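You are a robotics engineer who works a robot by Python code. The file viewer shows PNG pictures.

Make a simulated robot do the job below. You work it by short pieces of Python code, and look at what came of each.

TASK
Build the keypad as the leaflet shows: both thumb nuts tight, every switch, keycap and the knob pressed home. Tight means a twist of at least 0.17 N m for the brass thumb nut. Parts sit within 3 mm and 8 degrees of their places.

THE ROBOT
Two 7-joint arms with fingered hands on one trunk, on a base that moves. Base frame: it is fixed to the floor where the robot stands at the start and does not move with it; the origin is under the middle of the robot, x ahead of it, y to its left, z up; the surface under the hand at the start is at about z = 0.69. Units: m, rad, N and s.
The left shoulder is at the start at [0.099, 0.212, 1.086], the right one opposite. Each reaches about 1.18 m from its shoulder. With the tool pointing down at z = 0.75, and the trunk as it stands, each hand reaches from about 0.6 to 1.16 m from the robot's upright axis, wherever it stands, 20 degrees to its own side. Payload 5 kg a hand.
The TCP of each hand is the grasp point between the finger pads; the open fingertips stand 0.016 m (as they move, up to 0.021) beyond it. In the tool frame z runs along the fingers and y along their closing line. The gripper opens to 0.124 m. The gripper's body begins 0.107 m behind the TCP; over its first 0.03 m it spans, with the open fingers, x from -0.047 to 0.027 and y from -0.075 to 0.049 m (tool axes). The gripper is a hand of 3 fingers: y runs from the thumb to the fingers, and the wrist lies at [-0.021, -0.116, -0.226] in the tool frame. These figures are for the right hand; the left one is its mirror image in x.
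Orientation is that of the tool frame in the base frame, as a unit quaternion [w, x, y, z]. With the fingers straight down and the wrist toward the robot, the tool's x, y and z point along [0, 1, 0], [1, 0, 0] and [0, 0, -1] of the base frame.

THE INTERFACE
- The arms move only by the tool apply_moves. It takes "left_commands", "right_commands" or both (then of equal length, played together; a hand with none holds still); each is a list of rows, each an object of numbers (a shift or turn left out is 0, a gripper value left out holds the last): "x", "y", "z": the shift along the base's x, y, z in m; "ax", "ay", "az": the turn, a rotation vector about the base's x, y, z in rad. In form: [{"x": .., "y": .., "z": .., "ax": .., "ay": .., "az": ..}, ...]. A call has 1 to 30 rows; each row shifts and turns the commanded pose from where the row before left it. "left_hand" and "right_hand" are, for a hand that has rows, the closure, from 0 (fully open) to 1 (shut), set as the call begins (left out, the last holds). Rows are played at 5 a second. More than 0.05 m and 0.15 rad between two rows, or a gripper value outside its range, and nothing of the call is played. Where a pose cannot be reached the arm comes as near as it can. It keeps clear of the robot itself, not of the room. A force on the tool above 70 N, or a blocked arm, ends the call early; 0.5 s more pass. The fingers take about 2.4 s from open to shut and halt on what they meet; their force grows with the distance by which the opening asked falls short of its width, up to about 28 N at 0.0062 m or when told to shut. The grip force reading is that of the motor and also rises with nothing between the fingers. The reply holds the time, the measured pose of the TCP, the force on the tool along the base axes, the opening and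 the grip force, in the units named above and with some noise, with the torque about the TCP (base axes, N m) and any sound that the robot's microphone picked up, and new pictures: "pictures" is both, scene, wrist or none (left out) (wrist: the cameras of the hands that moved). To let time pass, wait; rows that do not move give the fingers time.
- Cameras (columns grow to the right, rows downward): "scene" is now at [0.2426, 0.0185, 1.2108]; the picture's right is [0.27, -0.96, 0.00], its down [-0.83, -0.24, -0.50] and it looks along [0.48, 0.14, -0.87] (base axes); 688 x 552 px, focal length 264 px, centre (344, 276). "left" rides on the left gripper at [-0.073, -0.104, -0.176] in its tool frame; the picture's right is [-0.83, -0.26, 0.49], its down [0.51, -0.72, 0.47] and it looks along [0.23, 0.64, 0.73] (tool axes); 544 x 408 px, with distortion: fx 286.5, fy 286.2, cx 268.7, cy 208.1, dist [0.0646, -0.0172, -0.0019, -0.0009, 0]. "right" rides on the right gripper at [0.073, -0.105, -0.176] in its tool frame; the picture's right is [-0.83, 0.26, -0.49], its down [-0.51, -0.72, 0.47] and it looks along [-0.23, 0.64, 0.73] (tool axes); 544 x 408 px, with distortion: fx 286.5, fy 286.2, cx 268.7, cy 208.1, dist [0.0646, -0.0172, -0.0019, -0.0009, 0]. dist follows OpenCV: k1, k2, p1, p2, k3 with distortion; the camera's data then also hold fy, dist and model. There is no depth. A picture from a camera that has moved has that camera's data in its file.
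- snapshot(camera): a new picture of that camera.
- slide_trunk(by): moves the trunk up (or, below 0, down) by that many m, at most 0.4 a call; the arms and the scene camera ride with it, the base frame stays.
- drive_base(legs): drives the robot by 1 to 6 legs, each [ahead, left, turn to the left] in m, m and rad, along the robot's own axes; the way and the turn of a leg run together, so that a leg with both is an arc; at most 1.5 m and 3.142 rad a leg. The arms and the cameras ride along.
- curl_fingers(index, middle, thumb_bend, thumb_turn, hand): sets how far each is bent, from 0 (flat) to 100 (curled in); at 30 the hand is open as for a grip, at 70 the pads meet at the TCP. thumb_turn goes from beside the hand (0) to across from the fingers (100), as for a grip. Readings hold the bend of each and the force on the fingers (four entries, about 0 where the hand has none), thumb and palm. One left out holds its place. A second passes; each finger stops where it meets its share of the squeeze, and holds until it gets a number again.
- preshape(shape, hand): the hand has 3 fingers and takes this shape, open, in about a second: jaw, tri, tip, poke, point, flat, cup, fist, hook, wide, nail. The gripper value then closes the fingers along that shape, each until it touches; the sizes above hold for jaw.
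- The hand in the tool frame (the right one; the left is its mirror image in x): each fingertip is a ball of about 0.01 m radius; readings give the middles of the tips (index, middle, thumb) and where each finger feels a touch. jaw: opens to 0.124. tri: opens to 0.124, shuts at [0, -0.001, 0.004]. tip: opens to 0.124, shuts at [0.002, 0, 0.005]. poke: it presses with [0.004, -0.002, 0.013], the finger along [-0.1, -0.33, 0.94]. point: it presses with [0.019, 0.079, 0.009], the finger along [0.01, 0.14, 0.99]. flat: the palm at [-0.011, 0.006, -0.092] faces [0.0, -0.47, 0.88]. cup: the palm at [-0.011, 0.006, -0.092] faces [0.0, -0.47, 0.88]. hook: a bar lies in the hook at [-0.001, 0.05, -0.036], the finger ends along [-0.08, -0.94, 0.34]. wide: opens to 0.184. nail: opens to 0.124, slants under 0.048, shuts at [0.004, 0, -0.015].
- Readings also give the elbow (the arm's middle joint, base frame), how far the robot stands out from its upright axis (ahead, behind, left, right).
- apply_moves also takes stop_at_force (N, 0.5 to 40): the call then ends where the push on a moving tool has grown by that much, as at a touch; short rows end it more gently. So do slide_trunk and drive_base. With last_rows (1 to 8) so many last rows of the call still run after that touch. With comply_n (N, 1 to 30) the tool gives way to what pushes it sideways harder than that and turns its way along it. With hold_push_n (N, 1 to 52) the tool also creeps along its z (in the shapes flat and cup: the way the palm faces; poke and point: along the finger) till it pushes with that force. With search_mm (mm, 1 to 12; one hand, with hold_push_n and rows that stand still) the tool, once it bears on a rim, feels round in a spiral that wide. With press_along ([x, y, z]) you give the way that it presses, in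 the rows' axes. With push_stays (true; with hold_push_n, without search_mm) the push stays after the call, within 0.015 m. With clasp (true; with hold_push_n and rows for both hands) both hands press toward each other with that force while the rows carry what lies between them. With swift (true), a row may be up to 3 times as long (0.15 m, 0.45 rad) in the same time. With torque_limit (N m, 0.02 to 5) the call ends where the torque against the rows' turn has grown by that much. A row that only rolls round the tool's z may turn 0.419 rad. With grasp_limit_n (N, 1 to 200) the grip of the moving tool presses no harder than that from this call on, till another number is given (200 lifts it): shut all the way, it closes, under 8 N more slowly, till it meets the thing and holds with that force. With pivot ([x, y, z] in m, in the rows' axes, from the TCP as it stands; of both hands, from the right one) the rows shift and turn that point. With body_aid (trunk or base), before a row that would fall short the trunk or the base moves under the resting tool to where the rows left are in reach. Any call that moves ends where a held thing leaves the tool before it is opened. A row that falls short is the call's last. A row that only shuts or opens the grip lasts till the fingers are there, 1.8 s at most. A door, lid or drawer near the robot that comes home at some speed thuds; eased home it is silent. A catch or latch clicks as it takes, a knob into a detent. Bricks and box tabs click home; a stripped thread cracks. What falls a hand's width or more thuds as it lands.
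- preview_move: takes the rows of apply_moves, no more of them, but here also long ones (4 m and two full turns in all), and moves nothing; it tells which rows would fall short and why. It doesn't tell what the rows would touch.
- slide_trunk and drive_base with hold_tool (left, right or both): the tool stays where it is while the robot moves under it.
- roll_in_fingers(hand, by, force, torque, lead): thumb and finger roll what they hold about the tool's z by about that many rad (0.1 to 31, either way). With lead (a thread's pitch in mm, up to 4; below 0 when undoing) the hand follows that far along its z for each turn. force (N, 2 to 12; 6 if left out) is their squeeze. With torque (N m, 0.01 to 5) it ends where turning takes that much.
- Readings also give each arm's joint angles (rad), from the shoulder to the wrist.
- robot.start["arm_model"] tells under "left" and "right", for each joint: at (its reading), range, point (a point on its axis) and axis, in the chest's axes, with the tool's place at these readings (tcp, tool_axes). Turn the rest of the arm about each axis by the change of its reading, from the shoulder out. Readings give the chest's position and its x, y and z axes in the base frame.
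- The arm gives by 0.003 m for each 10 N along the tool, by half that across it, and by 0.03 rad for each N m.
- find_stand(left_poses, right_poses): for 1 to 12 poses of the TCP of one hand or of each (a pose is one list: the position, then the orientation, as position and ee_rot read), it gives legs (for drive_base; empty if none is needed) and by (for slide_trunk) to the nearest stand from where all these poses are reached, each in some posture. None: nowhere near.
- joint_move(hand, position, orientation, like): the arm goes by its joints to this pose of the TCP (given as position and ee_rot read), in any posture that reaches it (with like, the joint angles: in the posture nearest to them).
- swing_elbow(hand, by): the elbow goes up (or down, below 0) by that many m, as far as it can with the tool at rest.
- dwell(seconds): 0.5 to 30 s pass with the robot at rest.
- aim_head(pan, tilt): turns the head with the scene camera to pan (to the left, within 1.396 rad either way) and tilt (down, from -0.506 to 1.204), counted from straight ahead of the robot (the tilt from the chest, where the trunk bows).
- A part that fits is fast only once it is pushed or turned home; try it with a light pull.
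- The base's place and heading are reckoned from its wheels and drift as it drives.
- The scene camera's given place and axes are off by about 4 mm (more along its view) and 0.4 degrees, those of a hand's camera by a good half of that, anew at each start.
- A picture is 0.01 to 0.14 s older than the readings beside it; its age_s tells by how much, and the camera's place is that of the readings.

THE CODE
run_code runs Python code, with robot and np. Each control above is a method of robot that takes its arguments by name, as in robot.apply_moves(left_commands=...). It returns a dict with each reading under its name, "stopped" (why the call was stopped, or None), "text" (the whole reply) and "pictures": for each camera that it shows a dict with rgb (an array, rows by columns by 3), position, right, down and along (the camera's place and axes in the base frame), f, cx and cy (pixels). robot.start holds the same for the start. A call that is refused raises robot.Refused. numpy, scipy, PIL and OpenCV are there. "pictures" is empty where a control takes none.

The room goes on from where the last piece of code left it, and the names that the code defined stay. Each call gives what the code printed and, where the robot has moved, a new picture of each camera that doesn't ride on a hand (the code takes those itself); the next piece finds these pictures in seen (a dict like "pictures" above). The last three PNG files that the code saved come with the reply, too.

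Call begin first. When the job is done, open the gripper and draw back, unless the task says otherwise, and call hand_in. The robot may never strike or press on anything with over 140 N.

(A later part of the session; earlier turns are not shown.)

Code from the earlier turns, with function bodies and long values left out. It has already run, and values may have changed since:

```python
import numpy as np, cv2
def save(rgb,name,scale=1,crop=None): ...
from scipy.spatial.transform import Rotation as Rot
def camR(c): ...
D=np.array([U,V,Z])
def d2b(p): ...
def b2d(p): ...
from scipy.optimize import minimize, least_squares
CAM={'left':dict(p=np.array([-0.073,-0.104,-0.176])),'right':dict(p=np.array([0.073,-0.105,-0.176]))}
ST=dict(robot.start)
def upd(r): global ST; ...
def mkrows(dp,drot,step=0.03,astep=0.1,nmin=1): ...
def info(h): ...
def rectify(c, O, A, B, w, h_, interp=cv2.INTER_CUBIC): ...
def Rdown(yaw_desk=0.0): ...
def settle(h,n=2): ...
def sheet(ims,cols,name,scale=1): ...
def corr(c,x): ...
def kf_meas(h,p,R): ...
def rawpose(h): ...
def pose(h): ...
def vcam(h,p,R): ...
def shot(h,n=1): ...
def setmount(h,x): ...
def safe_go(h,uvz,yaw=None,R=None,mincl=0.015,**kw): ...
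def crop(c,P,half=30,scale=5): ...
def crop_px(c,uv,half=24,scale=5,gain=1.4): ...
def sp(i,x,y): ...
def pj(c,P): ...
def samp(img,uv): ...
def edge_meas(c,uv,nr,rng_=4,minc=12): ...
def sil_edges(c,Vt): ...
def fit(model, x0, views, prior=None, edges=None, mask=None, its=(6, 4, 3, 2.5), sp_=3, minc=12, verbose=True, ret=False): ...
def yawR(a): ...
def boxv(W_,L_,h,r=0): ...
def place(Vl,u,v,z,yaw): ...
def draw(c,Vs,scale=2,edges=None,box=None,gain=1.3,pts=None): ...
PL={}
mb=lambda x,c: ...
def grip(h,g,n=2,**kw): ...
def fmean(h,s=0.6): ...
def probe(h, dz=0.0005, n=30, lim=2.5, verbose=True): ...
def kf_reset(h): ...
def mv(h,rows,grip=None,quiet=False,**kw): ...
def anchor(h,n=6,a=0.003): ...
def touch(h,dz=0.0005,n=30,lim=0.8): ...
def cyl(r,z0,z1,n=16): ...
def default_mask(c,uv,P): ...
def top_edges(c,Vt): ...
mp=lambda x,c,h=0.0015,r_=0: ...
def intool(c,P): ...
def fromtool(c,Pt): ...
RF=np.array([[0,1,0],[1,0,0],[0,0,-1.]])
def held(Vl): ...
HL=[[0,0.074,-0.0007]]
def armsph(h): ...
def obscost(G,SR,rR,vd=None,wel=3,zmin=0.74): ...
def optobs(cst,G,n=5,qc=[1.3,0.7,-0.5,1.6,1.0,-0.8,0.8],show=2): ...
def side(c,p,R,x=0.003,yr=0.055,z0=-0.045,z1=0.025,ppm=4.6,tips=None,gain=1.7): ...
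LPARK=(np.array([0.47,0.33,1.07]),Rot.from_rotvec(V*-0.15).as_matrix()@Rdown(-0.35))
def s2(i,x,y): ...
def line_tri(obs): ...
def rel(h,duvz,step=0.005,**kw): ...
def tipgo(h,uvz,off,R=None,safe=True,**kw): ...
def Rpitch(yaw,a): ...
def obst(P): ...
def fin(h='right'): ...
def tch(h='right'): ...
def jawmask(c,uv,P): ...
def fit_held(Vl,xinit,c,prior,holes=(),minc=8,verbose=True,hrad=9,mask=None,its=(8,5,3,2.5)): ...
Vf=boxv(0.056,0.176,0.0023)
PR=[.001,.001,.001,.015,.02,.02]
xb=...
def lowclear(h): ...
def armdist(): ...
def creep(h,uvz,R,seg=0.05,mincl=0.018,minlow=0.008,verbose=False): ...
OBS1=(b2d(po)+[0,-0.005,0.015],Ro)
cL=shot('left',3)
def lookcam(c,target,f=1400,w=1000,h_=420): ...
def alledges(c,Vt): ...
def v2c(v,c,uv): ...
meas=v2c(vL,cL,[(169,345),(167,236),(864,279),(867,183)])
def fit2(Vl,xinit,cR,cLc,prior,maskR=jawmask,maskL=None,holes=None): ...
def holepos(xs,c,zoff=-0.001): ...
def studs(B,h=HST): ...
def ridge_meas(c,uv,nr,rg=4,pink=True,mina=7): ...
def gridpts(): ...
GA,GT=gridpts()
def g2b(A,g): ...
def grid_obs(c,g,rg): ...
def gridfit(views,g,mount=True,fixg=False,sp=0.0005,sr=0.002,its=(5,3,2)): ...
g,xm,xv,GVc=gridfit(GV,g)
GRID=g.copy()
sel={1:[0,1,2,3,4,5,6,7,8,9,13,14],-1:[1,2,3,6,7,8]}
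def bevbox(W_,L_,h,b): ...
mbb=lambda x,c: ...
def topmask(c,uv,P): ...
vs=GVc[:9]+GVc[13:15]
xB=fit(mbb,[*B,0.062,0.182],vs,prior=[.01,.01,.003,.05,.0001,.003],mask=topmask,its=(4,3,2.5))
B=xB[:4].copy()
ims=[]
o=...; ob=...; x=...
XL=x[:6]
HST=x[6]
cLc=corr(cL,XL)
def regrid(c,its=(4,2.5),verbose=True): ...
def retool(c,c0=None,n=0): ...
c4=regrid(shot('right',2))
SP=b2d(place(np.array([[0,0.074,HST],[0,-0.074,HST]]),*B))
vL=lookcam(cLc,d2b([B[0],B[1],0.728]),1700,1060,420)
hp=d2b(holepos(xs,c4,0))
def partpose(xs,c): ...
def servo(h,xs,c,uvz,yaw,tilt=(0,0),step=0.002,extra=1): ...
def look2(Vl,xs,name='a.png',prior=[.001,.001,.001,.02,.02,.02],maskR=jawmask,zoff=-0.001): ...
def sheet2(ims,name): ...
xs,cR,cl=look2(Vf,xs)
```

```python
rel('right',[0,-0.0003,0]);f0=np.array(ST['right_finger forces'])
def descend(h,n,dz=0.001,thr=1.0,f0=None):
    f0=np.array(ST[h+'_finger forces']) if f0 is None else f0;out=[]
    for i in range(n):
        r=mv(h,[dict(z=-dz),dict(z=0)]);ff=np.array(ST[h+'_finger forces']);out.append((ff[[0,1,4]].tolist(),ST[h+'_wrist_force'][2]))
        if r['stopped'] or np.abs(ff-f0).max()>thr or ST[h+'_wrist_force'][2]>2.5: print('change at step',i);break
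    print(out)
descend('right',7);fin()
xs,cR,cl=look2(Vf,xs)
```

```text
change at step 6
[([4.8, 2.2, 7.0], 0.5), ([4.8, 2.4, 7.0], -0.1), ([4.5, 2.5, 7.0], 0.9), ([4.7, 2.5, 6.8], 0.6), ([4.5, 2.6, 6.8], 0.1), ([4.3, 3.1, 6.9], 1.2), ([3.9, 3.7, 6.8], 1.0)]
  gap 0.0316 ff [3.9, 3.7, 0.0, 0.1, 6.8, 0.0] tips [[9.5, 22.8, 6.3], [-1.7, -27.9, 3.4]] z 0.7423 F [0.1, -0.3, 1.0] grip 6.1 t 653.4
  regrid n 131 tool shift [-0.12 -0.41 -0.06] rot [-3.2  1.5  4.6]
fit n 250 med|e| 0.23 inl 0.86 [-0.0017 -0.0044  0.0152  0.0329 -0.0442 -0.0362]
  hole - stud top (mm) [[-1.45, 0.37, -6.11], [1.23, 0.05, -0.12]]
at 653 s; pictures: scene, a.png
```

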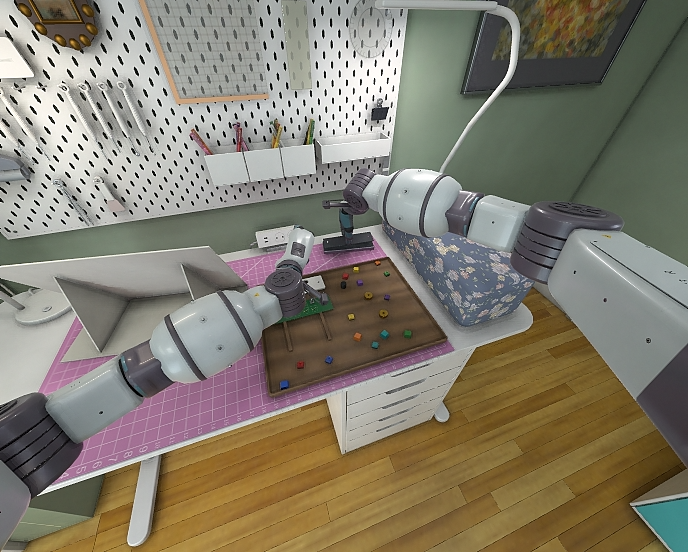

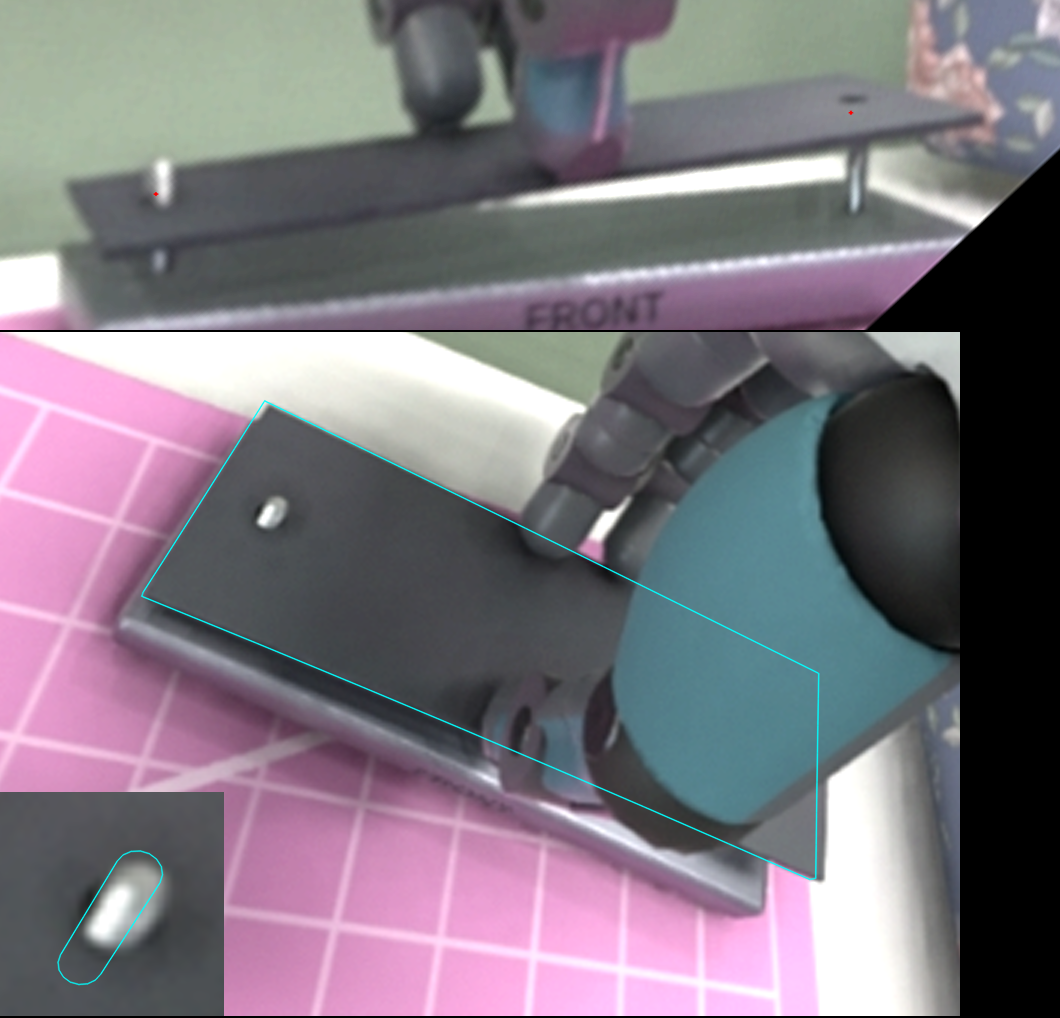

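```python
def pivot_rows(h,piv_desk,drot_desk,shift_desk=(0,0,0),n=2):
    p,R=pose(h);pv=d2b(piv_desk);dr=d2b(drot_desk);pn=pv+Rot.from_rotvec(dr).apply(p-pv)+d2b(shift_desk)
    return mkrows(pn-p,dr,0.002,0.01,n)
mv('right',pivot_rows('right',SP[0],[0,0,-0.005],[0,-0.0009,0])+[dict(x=0)]*2);fin();tch()
def look_side(name='a.png',zc=0.724,gain=2.0,extra=None):
    cl=shot('left',3)
    for k in ('position','right','down','along'): cl[k]=cLc[k]
    vL=lookcam(cl,d2b([B[0],B[1],zc]),1700,1060,330);a=draw(vL,[],1,gain=gain)
    zs=[draw(lookcam(cl,d2b(s_-[0,0,0.005]),4500,350,300),[],1,gain=gain) for s_ in SP]
    cR=shot('right',2);z=crop_px(cR,pj(cR,d2b(SP[0]))[0],21.4,7,gain=1.6)
    for im in zs: cv2.line(im,(175,0),(175,20),(255,255,0),1);cv2.line(im,(175,280),(175,299),(255,255,0),1)
    row=np.hstack([np.pad(i,((0,300-i.shape[0]),(0,2),(0,0))) for i in zs+[z]]);sheet2([a,row]+(extra or []),name);return cR,cl
cR,cl=look_side()
```

```text
gap 0.0316 ff [4.2, 2.6, 0.0, 0.0, 6.7, 0.0] tips [[9.5, 22.8, 6.3], [-1.7, -27.9, 3.4]] z 0.7422 F [0.4, -0.4, -0.5] grip 5.9 t 654.3
   ['right_touch: [[0.0143, 0.0248, 0.0173], [-0.0216, 0.0267, 0.0142], [-0.0095, -0.0312, 0.0149]]']
at 654 s; pictures: scene, a.png
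```

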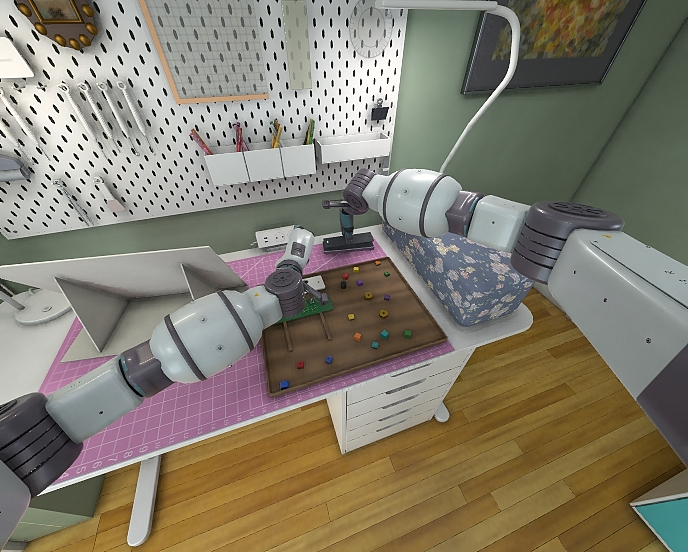

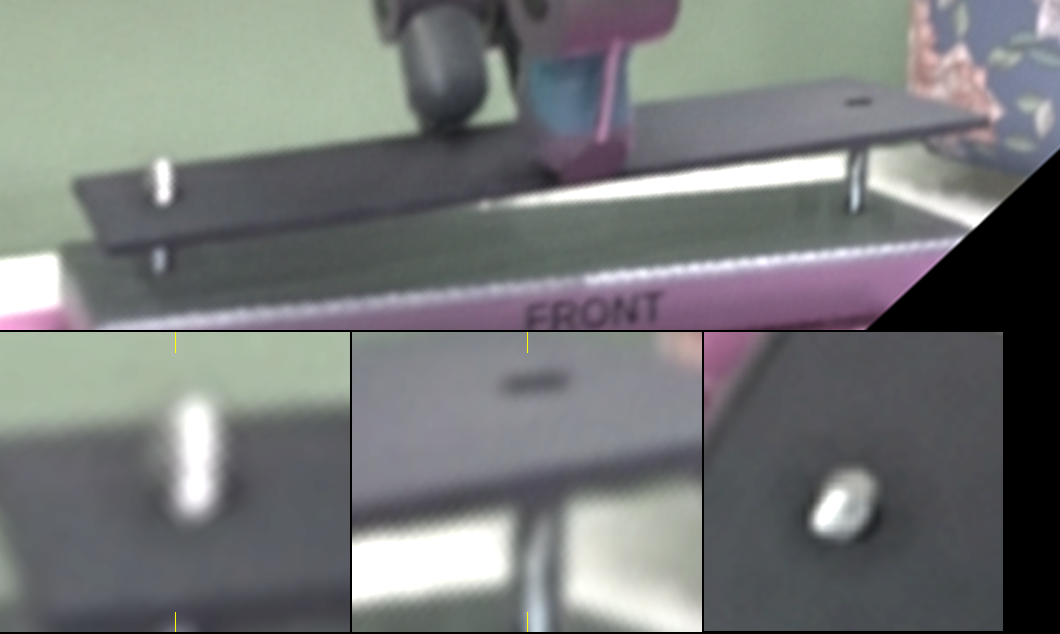

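```python
descend('right',3,thr=0.8);fin();tch();cR,cl=look_side()
```

```text
[([4.2, 2.9, 6.7], 0.9), ([4.5, 1.9, 6.9], 0.9), ([4.3, 2.2, 6.9], 0.2)]
  gap 0.0315 ff [4.3, 2.2, 0.1, 0.0, 6.9, 0.0] tips [[9.5, 22.8, 6.3], [-1.7, -27.9, 3.4]] z 0.7396 F [-0.5, -0.4, 0.2] grip 6.5 t 655.9
   ['right_touch: [[0.0144, 0.0253, 0.0165], [-0.0214, 0.0262, 0.0144], [-0.0085, -0.0311, 0.015]]']
at 656 s; pictures: scene, a.png
```

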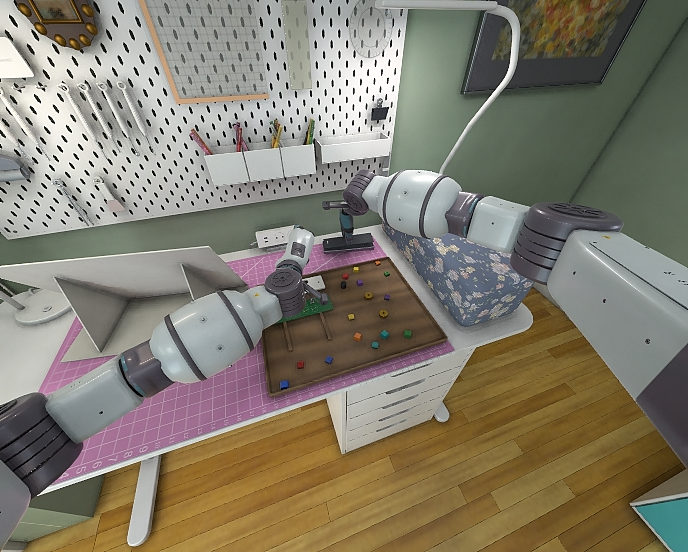

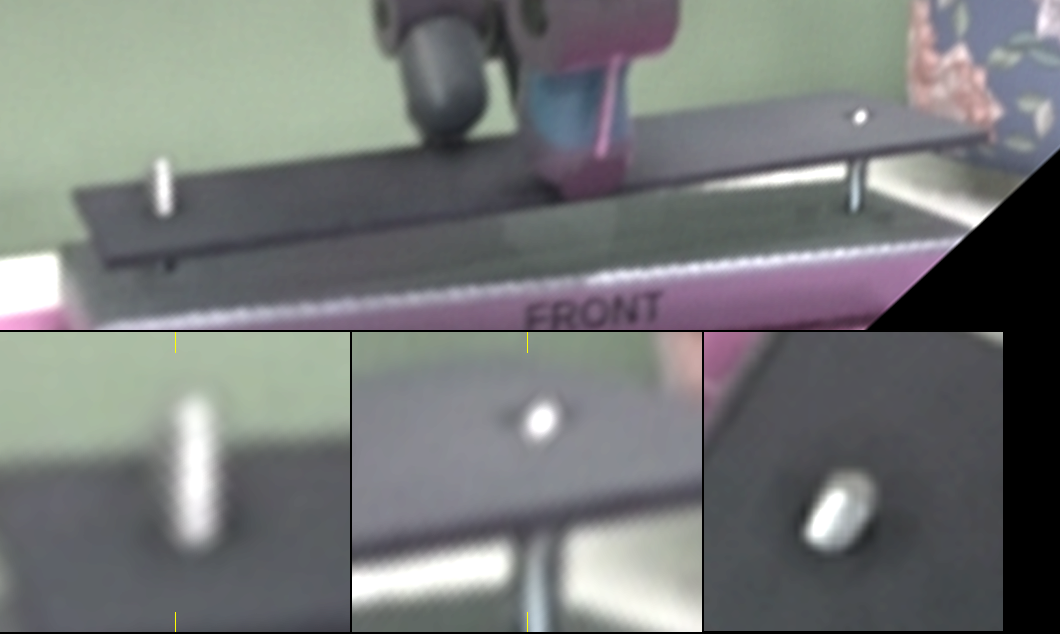

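```python
nb=np.array([np.cos(B[3]),np.sin(B[3]),0]);tb=np.array([-nb[1],nb[0],0])
mv('right',[dict(z=-0.001)]*2)
mv('right',pivot_rows('right',[B[0],B[1],0.722],nb*0.045,[0,0,-0.003],3)+[dict(x=0)]);fin()
descend('right',12,thr=1.5);fin();tch()
cR,cl=look_side()
```

```text
gap 0.0315 ff [3.9, 2.4, 0.1, 0.0, 6.9, 0.0] tips [[9.5, 22.8, 6.3], [-0.9, -29.1, 3.7]] z 0.7355 F [-0.7, 0.3, 0.7] grip 5.5 t 657.9
change at step 9
[([4.2, 2.1, 6.8], 0.1), ([4.2, 2.2, 6.6], -0.2), ([4.1, 2.3, 6.6], -1.0), ([4.1, 2.2, 6.6], 0.2), ([4.2, 2.1, 6.5], -0.5), ([4.3, 1.8, 6.6], 0.8), ([4.4, 1.9, 6.6], 0.5), ([4.4, 1.6, 6.5], 0.2), ([4.6, 1.6, 6.7], 1.6), ([4.7, 1.8, 6.7], 3.8)]
  gap 0.0312 ff [4.7, 1.8, 0.0, 0.1, 6.7, 0.0] tips [[9.5, 22.8, 6.3], [-0.9, -29.1, 3.7]] z 0.7262 F [0.3, 0.4, 3.8] grip 6.5 t 662.9
   ['right_touch: [[0.0141, 0.0246, 0.0165], [-0.0225, 0.0266, 0.015], [-0.0082, -0.0305, 0.0147]]']
at 663 s; pictures: scene, a.png
```

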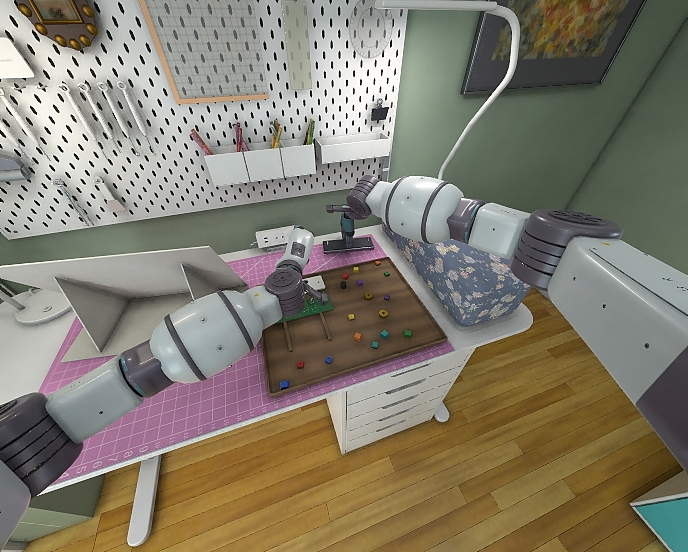

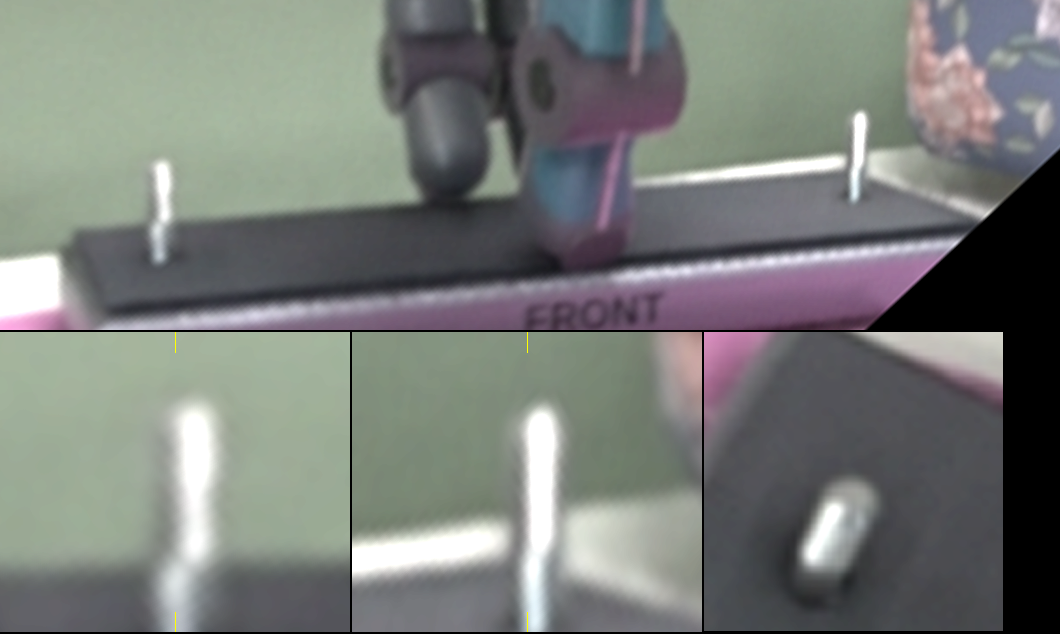

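```python
mv('right',[dict(z=0.0012),dict(z=0)]);grip('right',0.6,5);fin();mv('right',[dict(z=0.005)]*2+[dict(z=0.012)]*2);settle('right')
cR,cl=look_side()
Rmid=Rot.from_rotvec(0.5*Rot.from_matrix(OBS1[1]@LPARK[1].T).as_rotvec()).as_matrix()@LPARK[1]
def left_out():
    creep('left',[0.62,0.0,0.88],OBS1[1],seg=0.08);creep('left',[0.52,0.08,1.0],Rmid,seg=0.09);creep('left',LPARK[0],LPARK[1],seg=0.1)
def left_in():
    creep('left',[0.52,0.08,1.0],Rmid,seg=0.1);creep('left',[0.62,0.0,0.88],OBS1[1],seg=0.09);creep('left',OBS1[0],OBS1[1],seg=0.04);settle('left',3)
left_out()
```

```text
gap 0.0496 ff [0.0, 0.1, 0.1, 0.0, 0.0, 0.0] tips [[7.5, 34.5, 5.3], [0.1, -36.3, 2.6]] z 0.7262 F [0.1, -0.5, -0.1] grip 0.1 t 665.2
3 [0.62 0.   0.88] (np.float64(0.115), 'stand', 'hand') (0.088, 'upper') 0.095 [0.3151 0.4963 0.8772]
2 [0.52 0.08 1.  ] (np.float64(0.089), 'stand', 'tip') (0.158, 'upper') 0.224 [0.3382 0.5342 0.9484]
3 [0.47 0.33 1.07] (np.float64(0.119), 'stand', 'fing') (0.301, 'upper') 0.451 [0.1723 0.7335 1.0509]
at 675 s; pictures: scene, a.png
```

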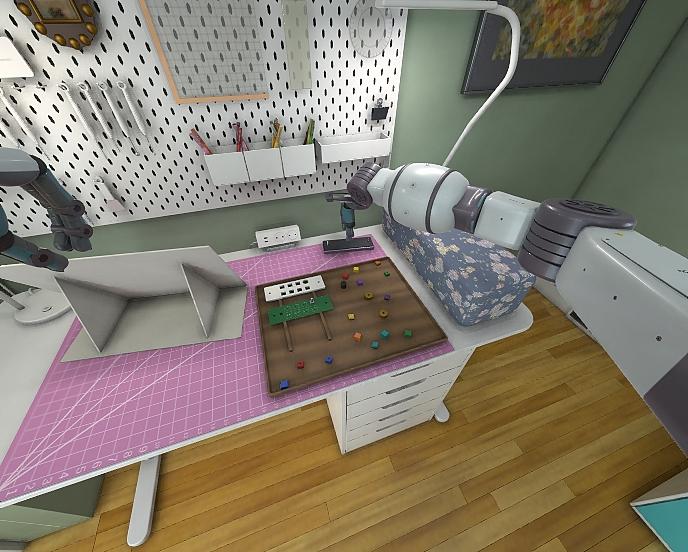

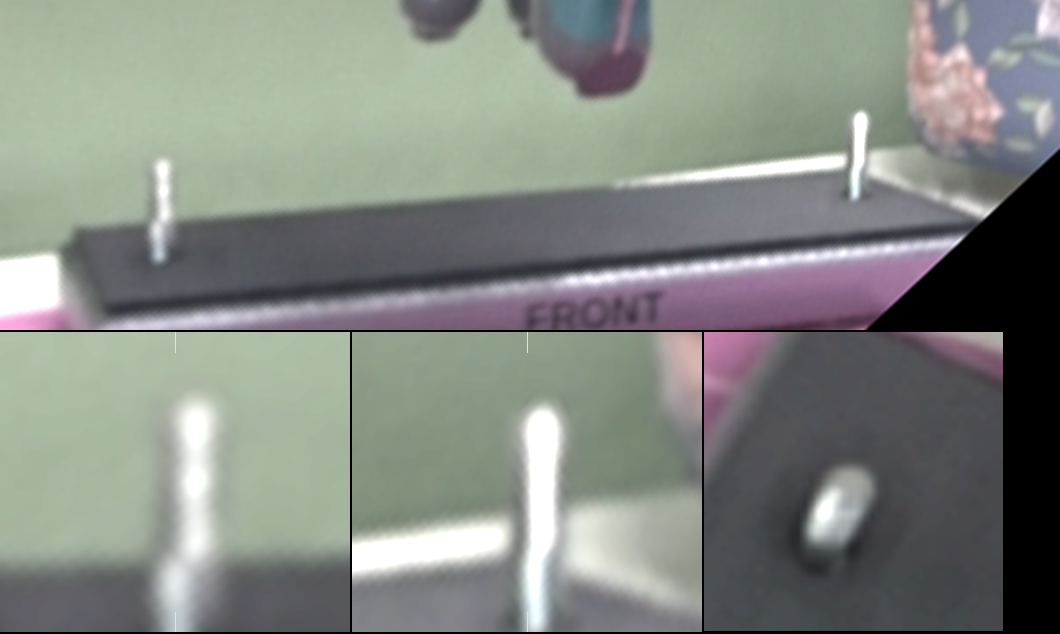

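```python
safe_go('right',[0.76,-0.16,0.77],-0.1,mincl=0.005);safe_go('right',[0.60,-0.03,0.76],0.0,grip=0.85);settle('right');c0=shot('right',2)
mpcb=lambda x,c:place(boxv(0.056,0.176,0.0016),*x[:4])
x=fit(mpcb,PL['pcb'][:4],[c0],prior=[.005,.005,.003,.03])
JP=np.array([-0.005,0,0])
tipgo('right',[x[0]-0.002,x[1],0.745],JP,Rdown(x[3]));anchor('right',4);settle('right');c=shot('right',2);P1=fit(mpcb,x,[c,c0],prior=[.005,.005,.003,.03])
tipgo('right',[P1[0],P1[1],0.727],JP,Rdown(P1[3]),safe=False,step=0.006);o=touch('right',0.0005,20,0.7);fin();tch();ztouch=pose('right')[0][2]
mv('right',[dict(z=0.004)]);c=shot('right',2);x=fit(mpcb,P1,[c],prior=[.005,.005,.0005,.03])
save(draw(c,[mpcb(x,c)],3,box=(80,130,400,408)),'a.png')
```

```text
fit n 164 med|e| 0.10 inl 1.00 [0.587  0.037  0.7058 0.0068]
fit n 235 med|e| 0.16 inl 1.00 [0.587  0.037  0.7059 0.0055]
[(0.7245, 0.0), (0.724, 0.1), (0.7235, 0.3), (0.723, 0.9), (0.7225, 1.1)] [0.  0.  0.  0.1 1.  0. ]
  gap 0.0185 ff [0.0, 0.0, 0.0, 0.1, 1.0, 0.0] tips [[8.2, 19.2, 4.5], [0.5, -19.8, 3.9]] z 0.7232 F [0.3, 0.4, 0.4] grip 0.0 t 687.9
   ['right_touch: [-, -, [0.0046, -0.025, 0.017]]']
fit n 69 med|e| 0.10 inl 1.00 [0.5875 0.0373 0.7057 0.0038]
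at 688 s; pictures: scene, a.png
```

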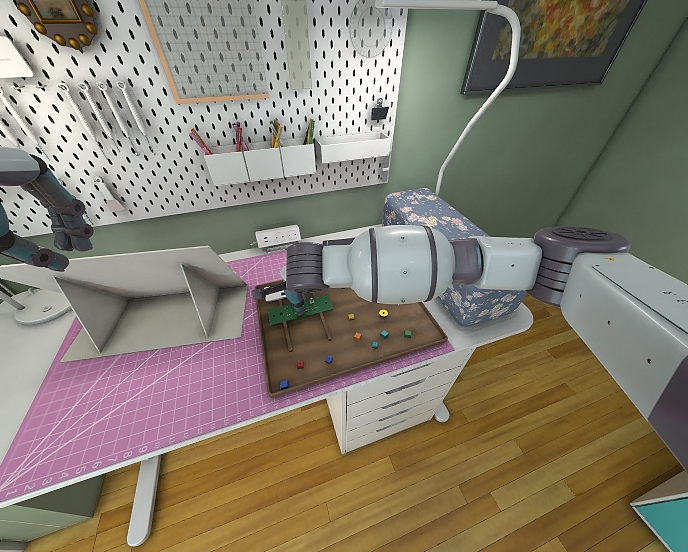

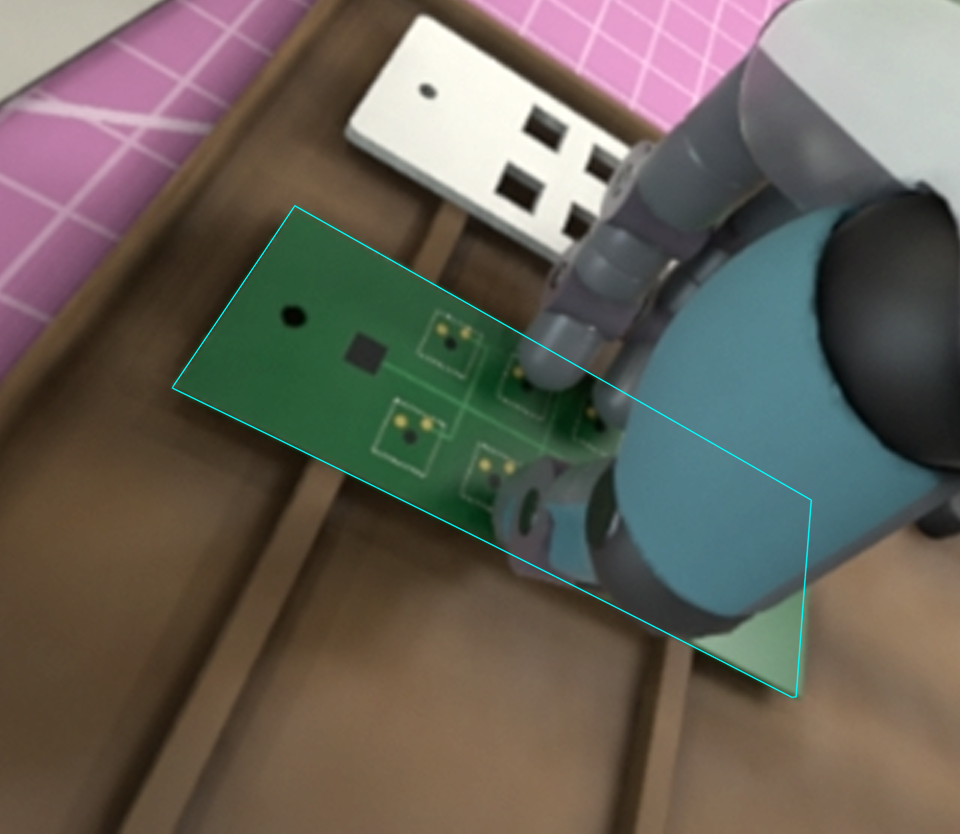

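```python
P1=x.copy();grip('right',0.6,5);JP=np.array([-0.005,-0.0025,0])
tipgo('right',[P1[0],P1[1],0.726],JP,Rdown(P1[3]),safe=False,step=0.003);tipgo('right',[P1[0],P1[1],0.7207],JP,Rdown(P1[3]),safe=False,step=0.002);settle('right');fin()
mv('right',[dict(z=0)]*10,grip=1.0,grasp_limit_n=6);fin();tch();print(ST['right_fingertips'])
Vp=boxv(0.056,0.176,0.0016);xa=np.array([-0.005,-0.003,0.0145,0,0,0])
c=shot('right',2);xa=fit_held(Vp,xa,c,[.002,.002,.001,.005,.005,.03],HL,mask=jawmask)
save(draw(c,[held(Vp)(xa,c)],3,box=(80,130,400,408)),'a.png')
```

```text
gap 0.0487 ff [0.0, 0.0, 0.0, 0.1, 0.1, 0.0] tips [[7.6, 33.8, 4.6], [-0.7, -35.9, 4.2]] z 0.7211 F [-0.3, 0.3, -1.0] grip 0.0 t 692.8
  gap 0.034 ff [3.1, 2.2, 0.0, 0.0, 5.5, 0.1] tips [[8.2, 23.9, 5.2], [-0.5, -28.2, 3.9]] z 0.7215 F [-0.8, 0.3, 1.6] grip 6.4 t 695.4
   ['right_touch: [[0.0129, 0.0244, 0.0168], [-0.0217, 0.0255, 0.015], [-0.0076, -0.0308, 0.0151]]']
[[0.0082, 0.0239, 0.0052], [-0.0152, 0.029, 0.005], [-0.0005, -0.0282, 0.0039]]
held [ -4.32  -3.59  14.17   2.9   -5.36 -12.22] sd [0.06 0.14 0.25 5.09 4.19 1.86] n 86 rms 0.21 hole res [-0.18  0.07]
at 695 s; pictures: scene, a.png
```

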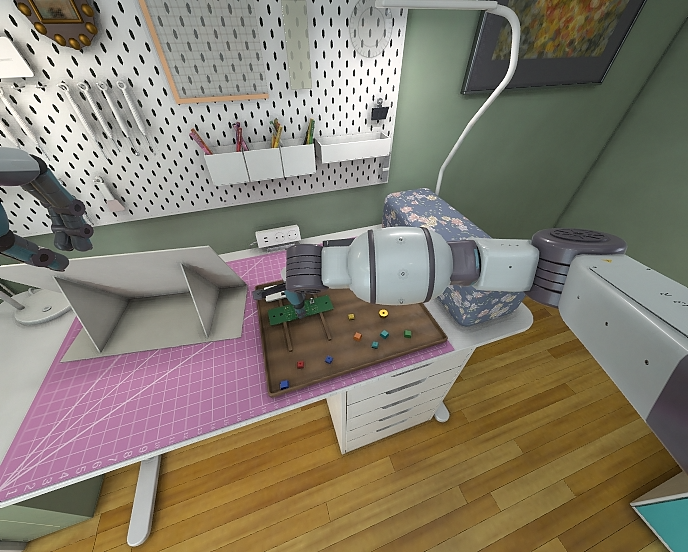

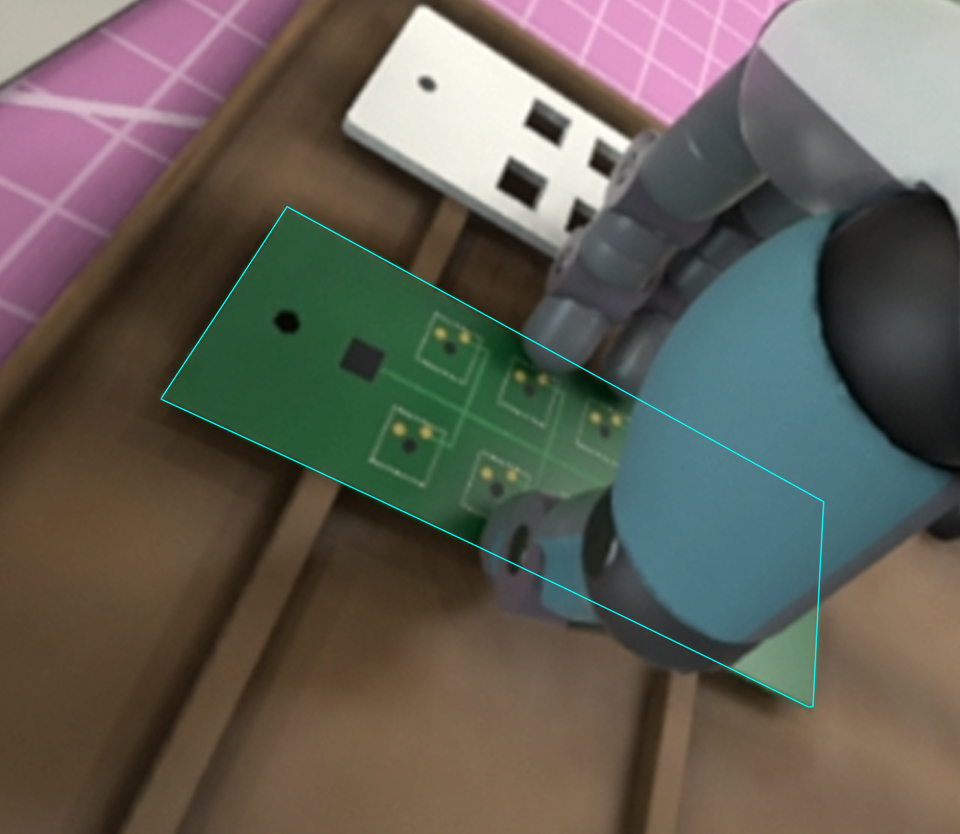

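```python
r=mv('right',[dict(z=0.001)]*5+[dict(z=0)]);fin();tch()
c=shot('right',2);xb=fit_held(Vp,xa,c,PR,HL,mask=jawmask,its=(4,3,2.5))
if not r['stopped']:
    upd(robot.dwell(seconds=10));c=shot('right',2);xb=fit_held(Vp,xa,c,PR,HL,mask=jawmask,its=(4,3,2.5))
    for i in range(2):
        rel('right',[-0.02,0,0],0.007);rel('right',[0.02,0.01,0],0.007);r=rel('right',[0,-0.01,0],0.007)
    settle('right');fin();tch();c=shot('right',2);xb=fit_held(Vp,xa,c,PR,HL,mask=jawmask,its=(4,3,2.5))
save(draw(c,[held(Vp)(xb,c)],3,box=(80,130,400,408)),'a.png')
```

```text
gap 0.034 ff [3.1, 2.2, 0.0, 0.0, 5.4, 0.0] tips [[8.2, 23.9, 5.2], [-0.5, -28.2, 3.9]] z 0.7244 F [-0.5, -0.9, -0.1] grip 5.9 t 696.7
   ['right_touch: [[0.013, 0.025, 0.0155], [-0.0227, 0.0259, 0.0151], [-0.0083, -0.0296, 0.0154]]']
held [ -4.28  -3.32  14.26   0.38  -5.88 -13.02] sd [0.07 0.2  0.34 8.7  6.63 2.55] n 86 rms 0.18 hole res [-0.23  0.11]
held [ -4.27  -3.33  14.22   1.41  -5.34 -13.35] sd [0.07 0.2  0.34 8.75 6.67 2.58] n 86 rms 0.19 hole res [-0.24  0.14]
  gap 0.034 ff [3.1, 2.3, 0.1, 0.0, 5.5, 0.0] tips [[8.2, 23.9, 5.2], [-0.5, -28.2, 3.9]] z 0.725 F [-0.5, 0.4, -1.3] grip 5.6 t 713.2
   ['right_touch: [[0.0136, 0.0251, 0.0159], [-0.0225, 0.0262, 0.0147], [-0.0082, -0.0294, 0.0154]]']
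held [ -4.27  -3.3   14.28   1.93  -6.25 -14.29] sd [0.07 0.2  0.34 8.6  6.54 2.52] n 86 rms 0.18 hole res [-0.21  0.1 ]
at 713 s; pictures: scene, a.png
```

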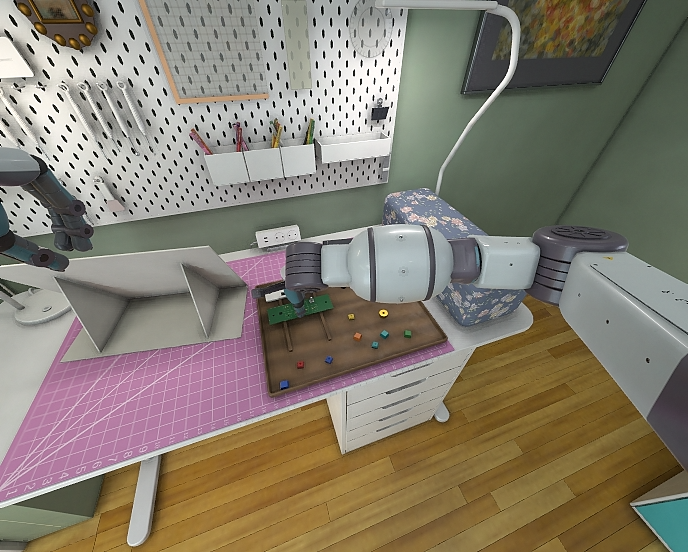

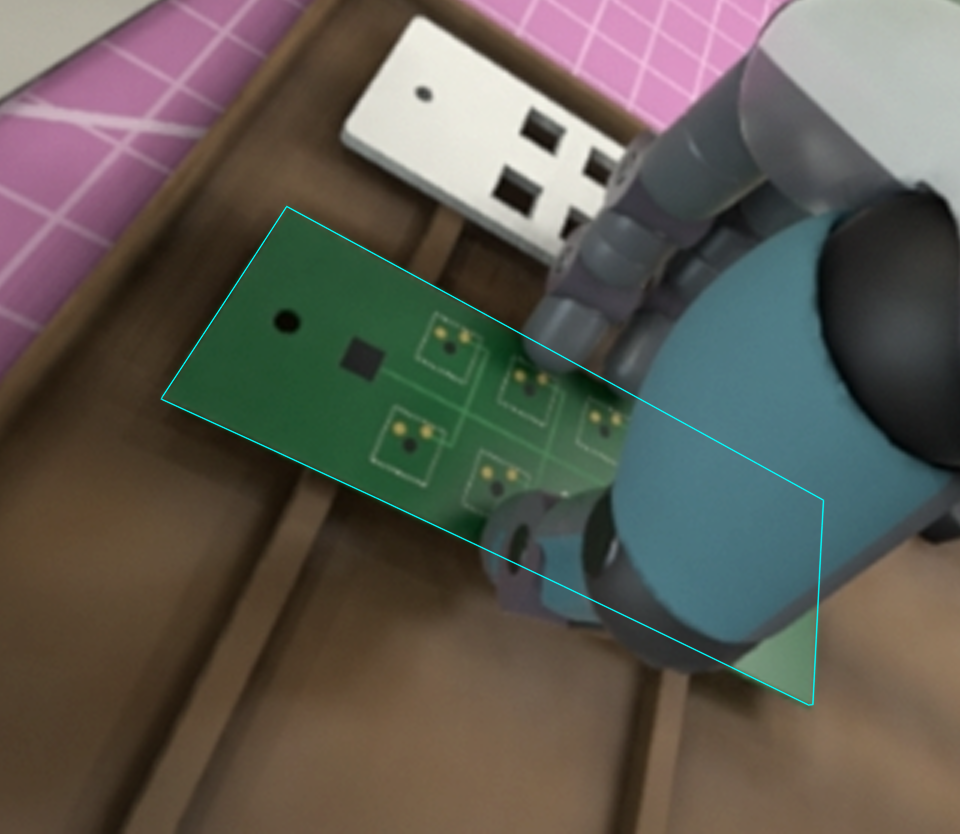

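```python
setmount('left',np.zeros(6))
rel('right',[0,0,0.025],0.005);safe_go('right',[0.78,0.02,0.752],-0.12,step=0.008,astep=0.02);fin()
safe_go('right',[B[0]+0.003,B[1]+0.003,0.757],B[3]-0.012,step=0.008,mincl=0.01);anchor('right',4,0.002);settle('right');fin()
left_in();info('left')
def calib_left(its=(5,3,2)):
    global cLc
    cl=shot('left',3);x=XL.copy()
    for rg in its:
        ob=grid_obs(corr(cl,x),GRID,rg)
        o=least_squares(lambda x:np.r_[((pj(corr(cl,x),g2b(GA[ob[0]],GRID))-ob[2])*ob[1]).sum(1)/0.4,(x[:3]-XL[:3])/0.003,(x[3:]-XL[3:])/0.0008],x,loss='soft_l1',x_scale=0.001);x=o.x
    print('left cal n',len(ob[0]),((x-XL)*1000).round(1),np.median(np.abs(o.fun[:-6]))*0.4);cLc=corr(cl,x);return cLc
calib_left()
xs,cR,cl=look2(Vp,xb,zoff=-0.0008)
vL=lookcam(cl,d2b([B[0],B[1],0.728]),1700,1060,420)
save(draw(vL,[held(Vp)(xs,cR)]+studs(B,HST),1,gain=2.0,edges=alledges),'b.png')
```

```text
gap 0.034 ff [2.9, 2.3, 0.2, 0.0, 5.3, 0.0] tips [[8.2, 23.9, 5.2], [-0.5, -28.2, 3.9]] z 0.7522 F [0.0, 0.2, -0.3] grip 5.8 t 719.7
  gap 0.034 ff [2.9, 2.4, 0.0, 0.1, 5.3, 0.0] tips [[8.2, 23.9, 5.2], [-0.5, -28.2, 3.9]] z 0.7573 F [0.4, -0.2, 0.3] grip 5.8 t 728.0
3 [0.52 0.08 1.  ] (np.float64(0.088), 'stand', 'tip') (0.159, 'upper') 0.216 [0.3357 0.5309 0.9505]
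2 [0.62 0.   0.88] (np.float64(0.117), 'stand', 'hand') (0.088, 'upper') 0.089 [0.3154 0.4947 0.8742]
5 [0.7615 0.0058 0.7908] (np.float64(0.027), 'stand', 'fore') (0.039, 'cam') 0.046 [0.3261 0.4653 0.8737]
left t 739.0 desk [0.7616 0.0058 0.7908] base [0.7202 0.2477 0.7908] F [-0.7, 0.5, 0.6] gap 0.0137 ff [0.0, 0.0, 0.1, 0.1, 0.0, 0.1] elbow [0.326  0.4649 0.8715] q [1.508, 0.456, -1.304, 1.644, -0.531, -0.934, 1.14] (np.float64(0.027), 'stand', 'fore')
left cal n 209 [ 4.2  3.2 -1.6 -1.9  2.  -1.2] 0.07081040497477208
  regrid n 140 tool shift [ 0.4  -0.65  0.94] rot [-4.9 -0.2  3.3]
fit n 278 med|e| 0.19 inl 0.89 [-0.0035 -0.0039  0.014   0.011   0.0044 -0.0178]
  hole - stud top (mm) [[-2.66, -1.96, 14.06], [-1.06, -2.22, 14.51]]
at 739 s; pictures: scene, a.png, b.png
```

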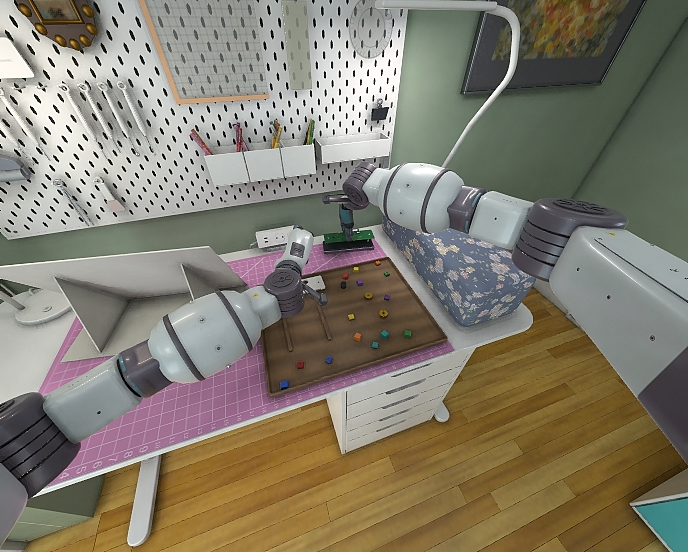

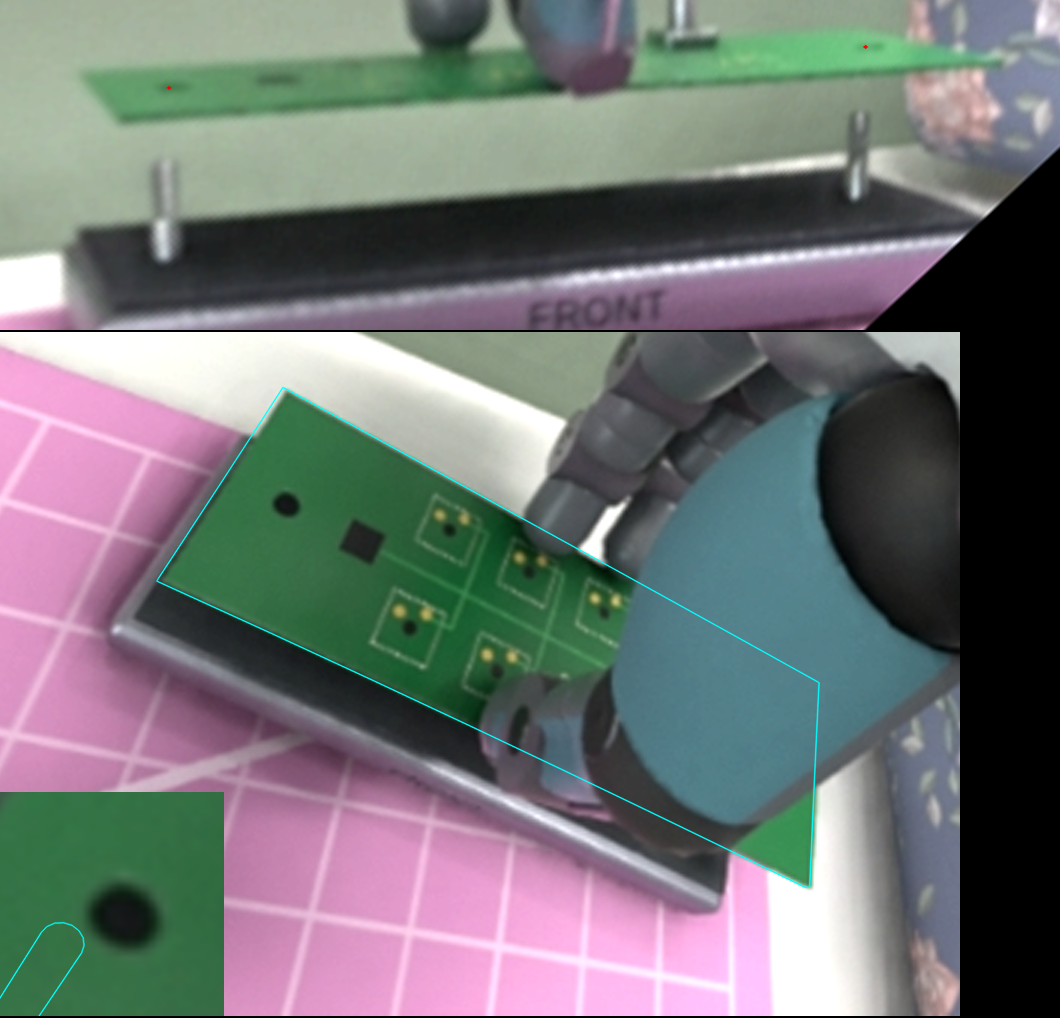

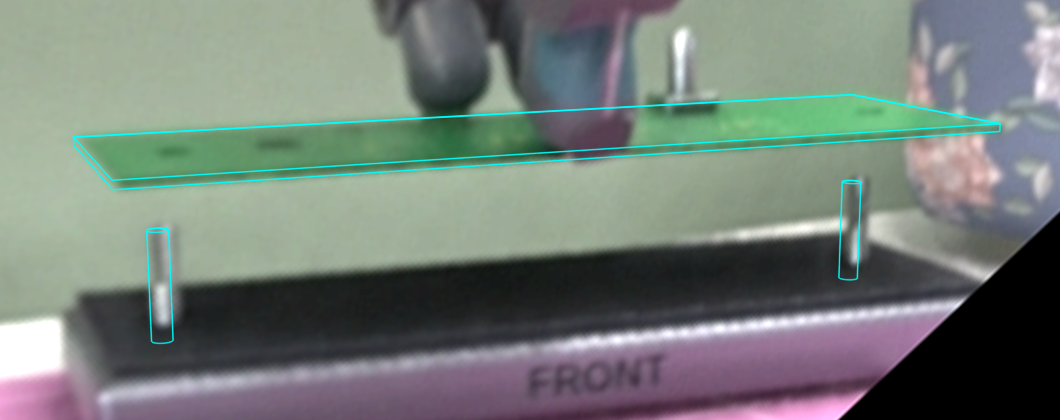

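```python
def topB(c,z,ppm=5,hl=0.1,hw=0.045,B_=None):
    B_=B if B_ is None else B_
    n=d2b([np.cos(B_[3]),np.sin(B_[3]),0]);t=d2b([-np.sin(B_[3]),np.cos(B_[3]),0]);C=d2b([B_[0],B_[1],z])
    return rectify(c,C+n*hw+t*hl,-2*hl*t,-2*hw*n,int(2*hl*1000*ppm),int(2*hw*1000*ppm))
def endmask(c,uv,P):
    Pd=(b2d(P)-[B[0],B[1],0])@yawR(B[3]);return jawmask(c,uv,P)&(Pd[:,0]<-0.012)&(np.abs(Pd[:,1])>0.088)
ims=[]
for c in (GVc[14],GVc[15],cR):
    im=np.clip(topB(c,0.7075,5)*1.5,0,255).astype(np.uint8)
    cv2.rectangle(im,(int(500-90.25*5),int(225-31*5)),(int(500+90.25*5),int(225+31*5)),(0,255,255),1);ims.append(im[150:])
sheet(ims,1,'a.png')
```

```text
at 739 s; pictures: a.png
```

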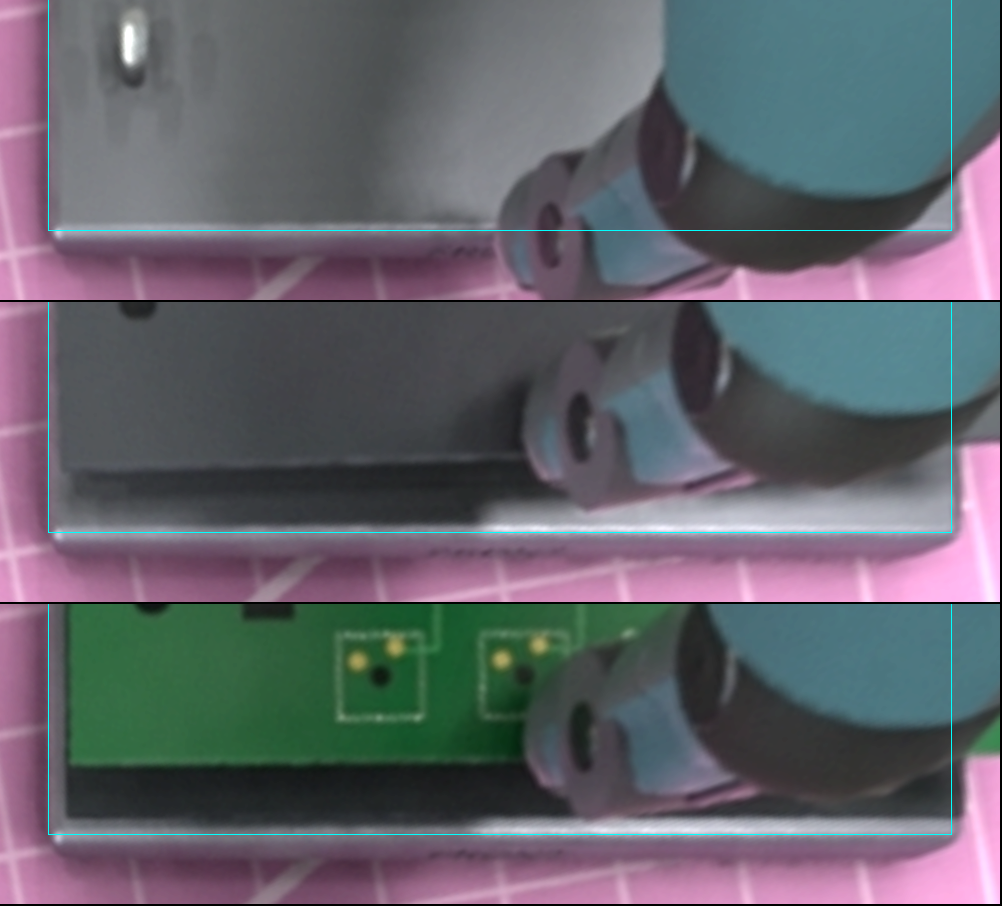

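```python
def topmask2(c,uv,P): return jawmask(c,uv,P)&(P[:,2]>0.7068)
for b_ in (0.0003,0.001,0.002):
    mbb=lambda x,c:place(bevbox(x[4],x[5],0.011,b_),*x[:4])
    x=fit(mbb,[*B[:2],0.7085,B[3],0.062,0.182],vs,prior=[.01,.01,.003,.05,.00001,.00001],mask=topmask,its=(4,3,2.5))
B=np.array([0.8332,-0.1871,0.7086,-0.171]);HST=0.0205;SP=b2d(place(np.array([[0,0.074,HST],[0,-0.074,HST]]),*B))
ims=[]
for s_ in (1,-1):
    for i in sel[s_]:
        c=GVc[i];Vt=place(cyl(0.0025,0,0.02)+[0,0.074*s_,0],*B);uv=pj(c,Vt.mean(0))[0].round()
        im=draw(c,[Vt],6,box=(uv[0]-14,uv[1]-14,uv[0]+14,uv[1]+14),gain=1.4);ims.append(im)
sheet(ims,6,'b.png')
xm_=fit_held(Vp,xb,cR,PR,HL,mask=jawmask,its=(4,3,2.5));print(((holepos(xm_,cR,-0.0008)-SP)*1000).round(2))
vL=lookcam(cl,d2b([B[0],B[1],0.728]),1700,1060,420)
save(draw(vL,[held(Vp)(xm_,cR)]+studs(B,HST),1,gain=2.0,edges=alledges,pts=d2b(holepos(xm_,cR,0))),'a.png')
```

```text
fit n 700 med|e| 0.13 inl 0.90 [ 0.8333 -0.1871  0.7073 -0.1708  0.062   0.182 ]
fit n 689 med|e| 0.12 inl 0.89 [ 0.8333 -0.1871  0.708  -0.1709  0.062   0.182 ]
fit n 688 med|e| 0.12 inl 0.89 [ 0.8333 -0.1871  0.709  -0.1708  0.062   0.182 ]
held [ -3.52  -3.54  14.64   1.53 -18.36  -9.02] sd [ 0.09  0.23  0.41 10.12  8.15  3.07] n 86 rms 0.42 hole res [-1.4  -0.23]
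[[-1.47 -1.42 11.92]
 [-1.16 -1.43 15.75]]
at 739 s; pictures: b.png, a.png
```

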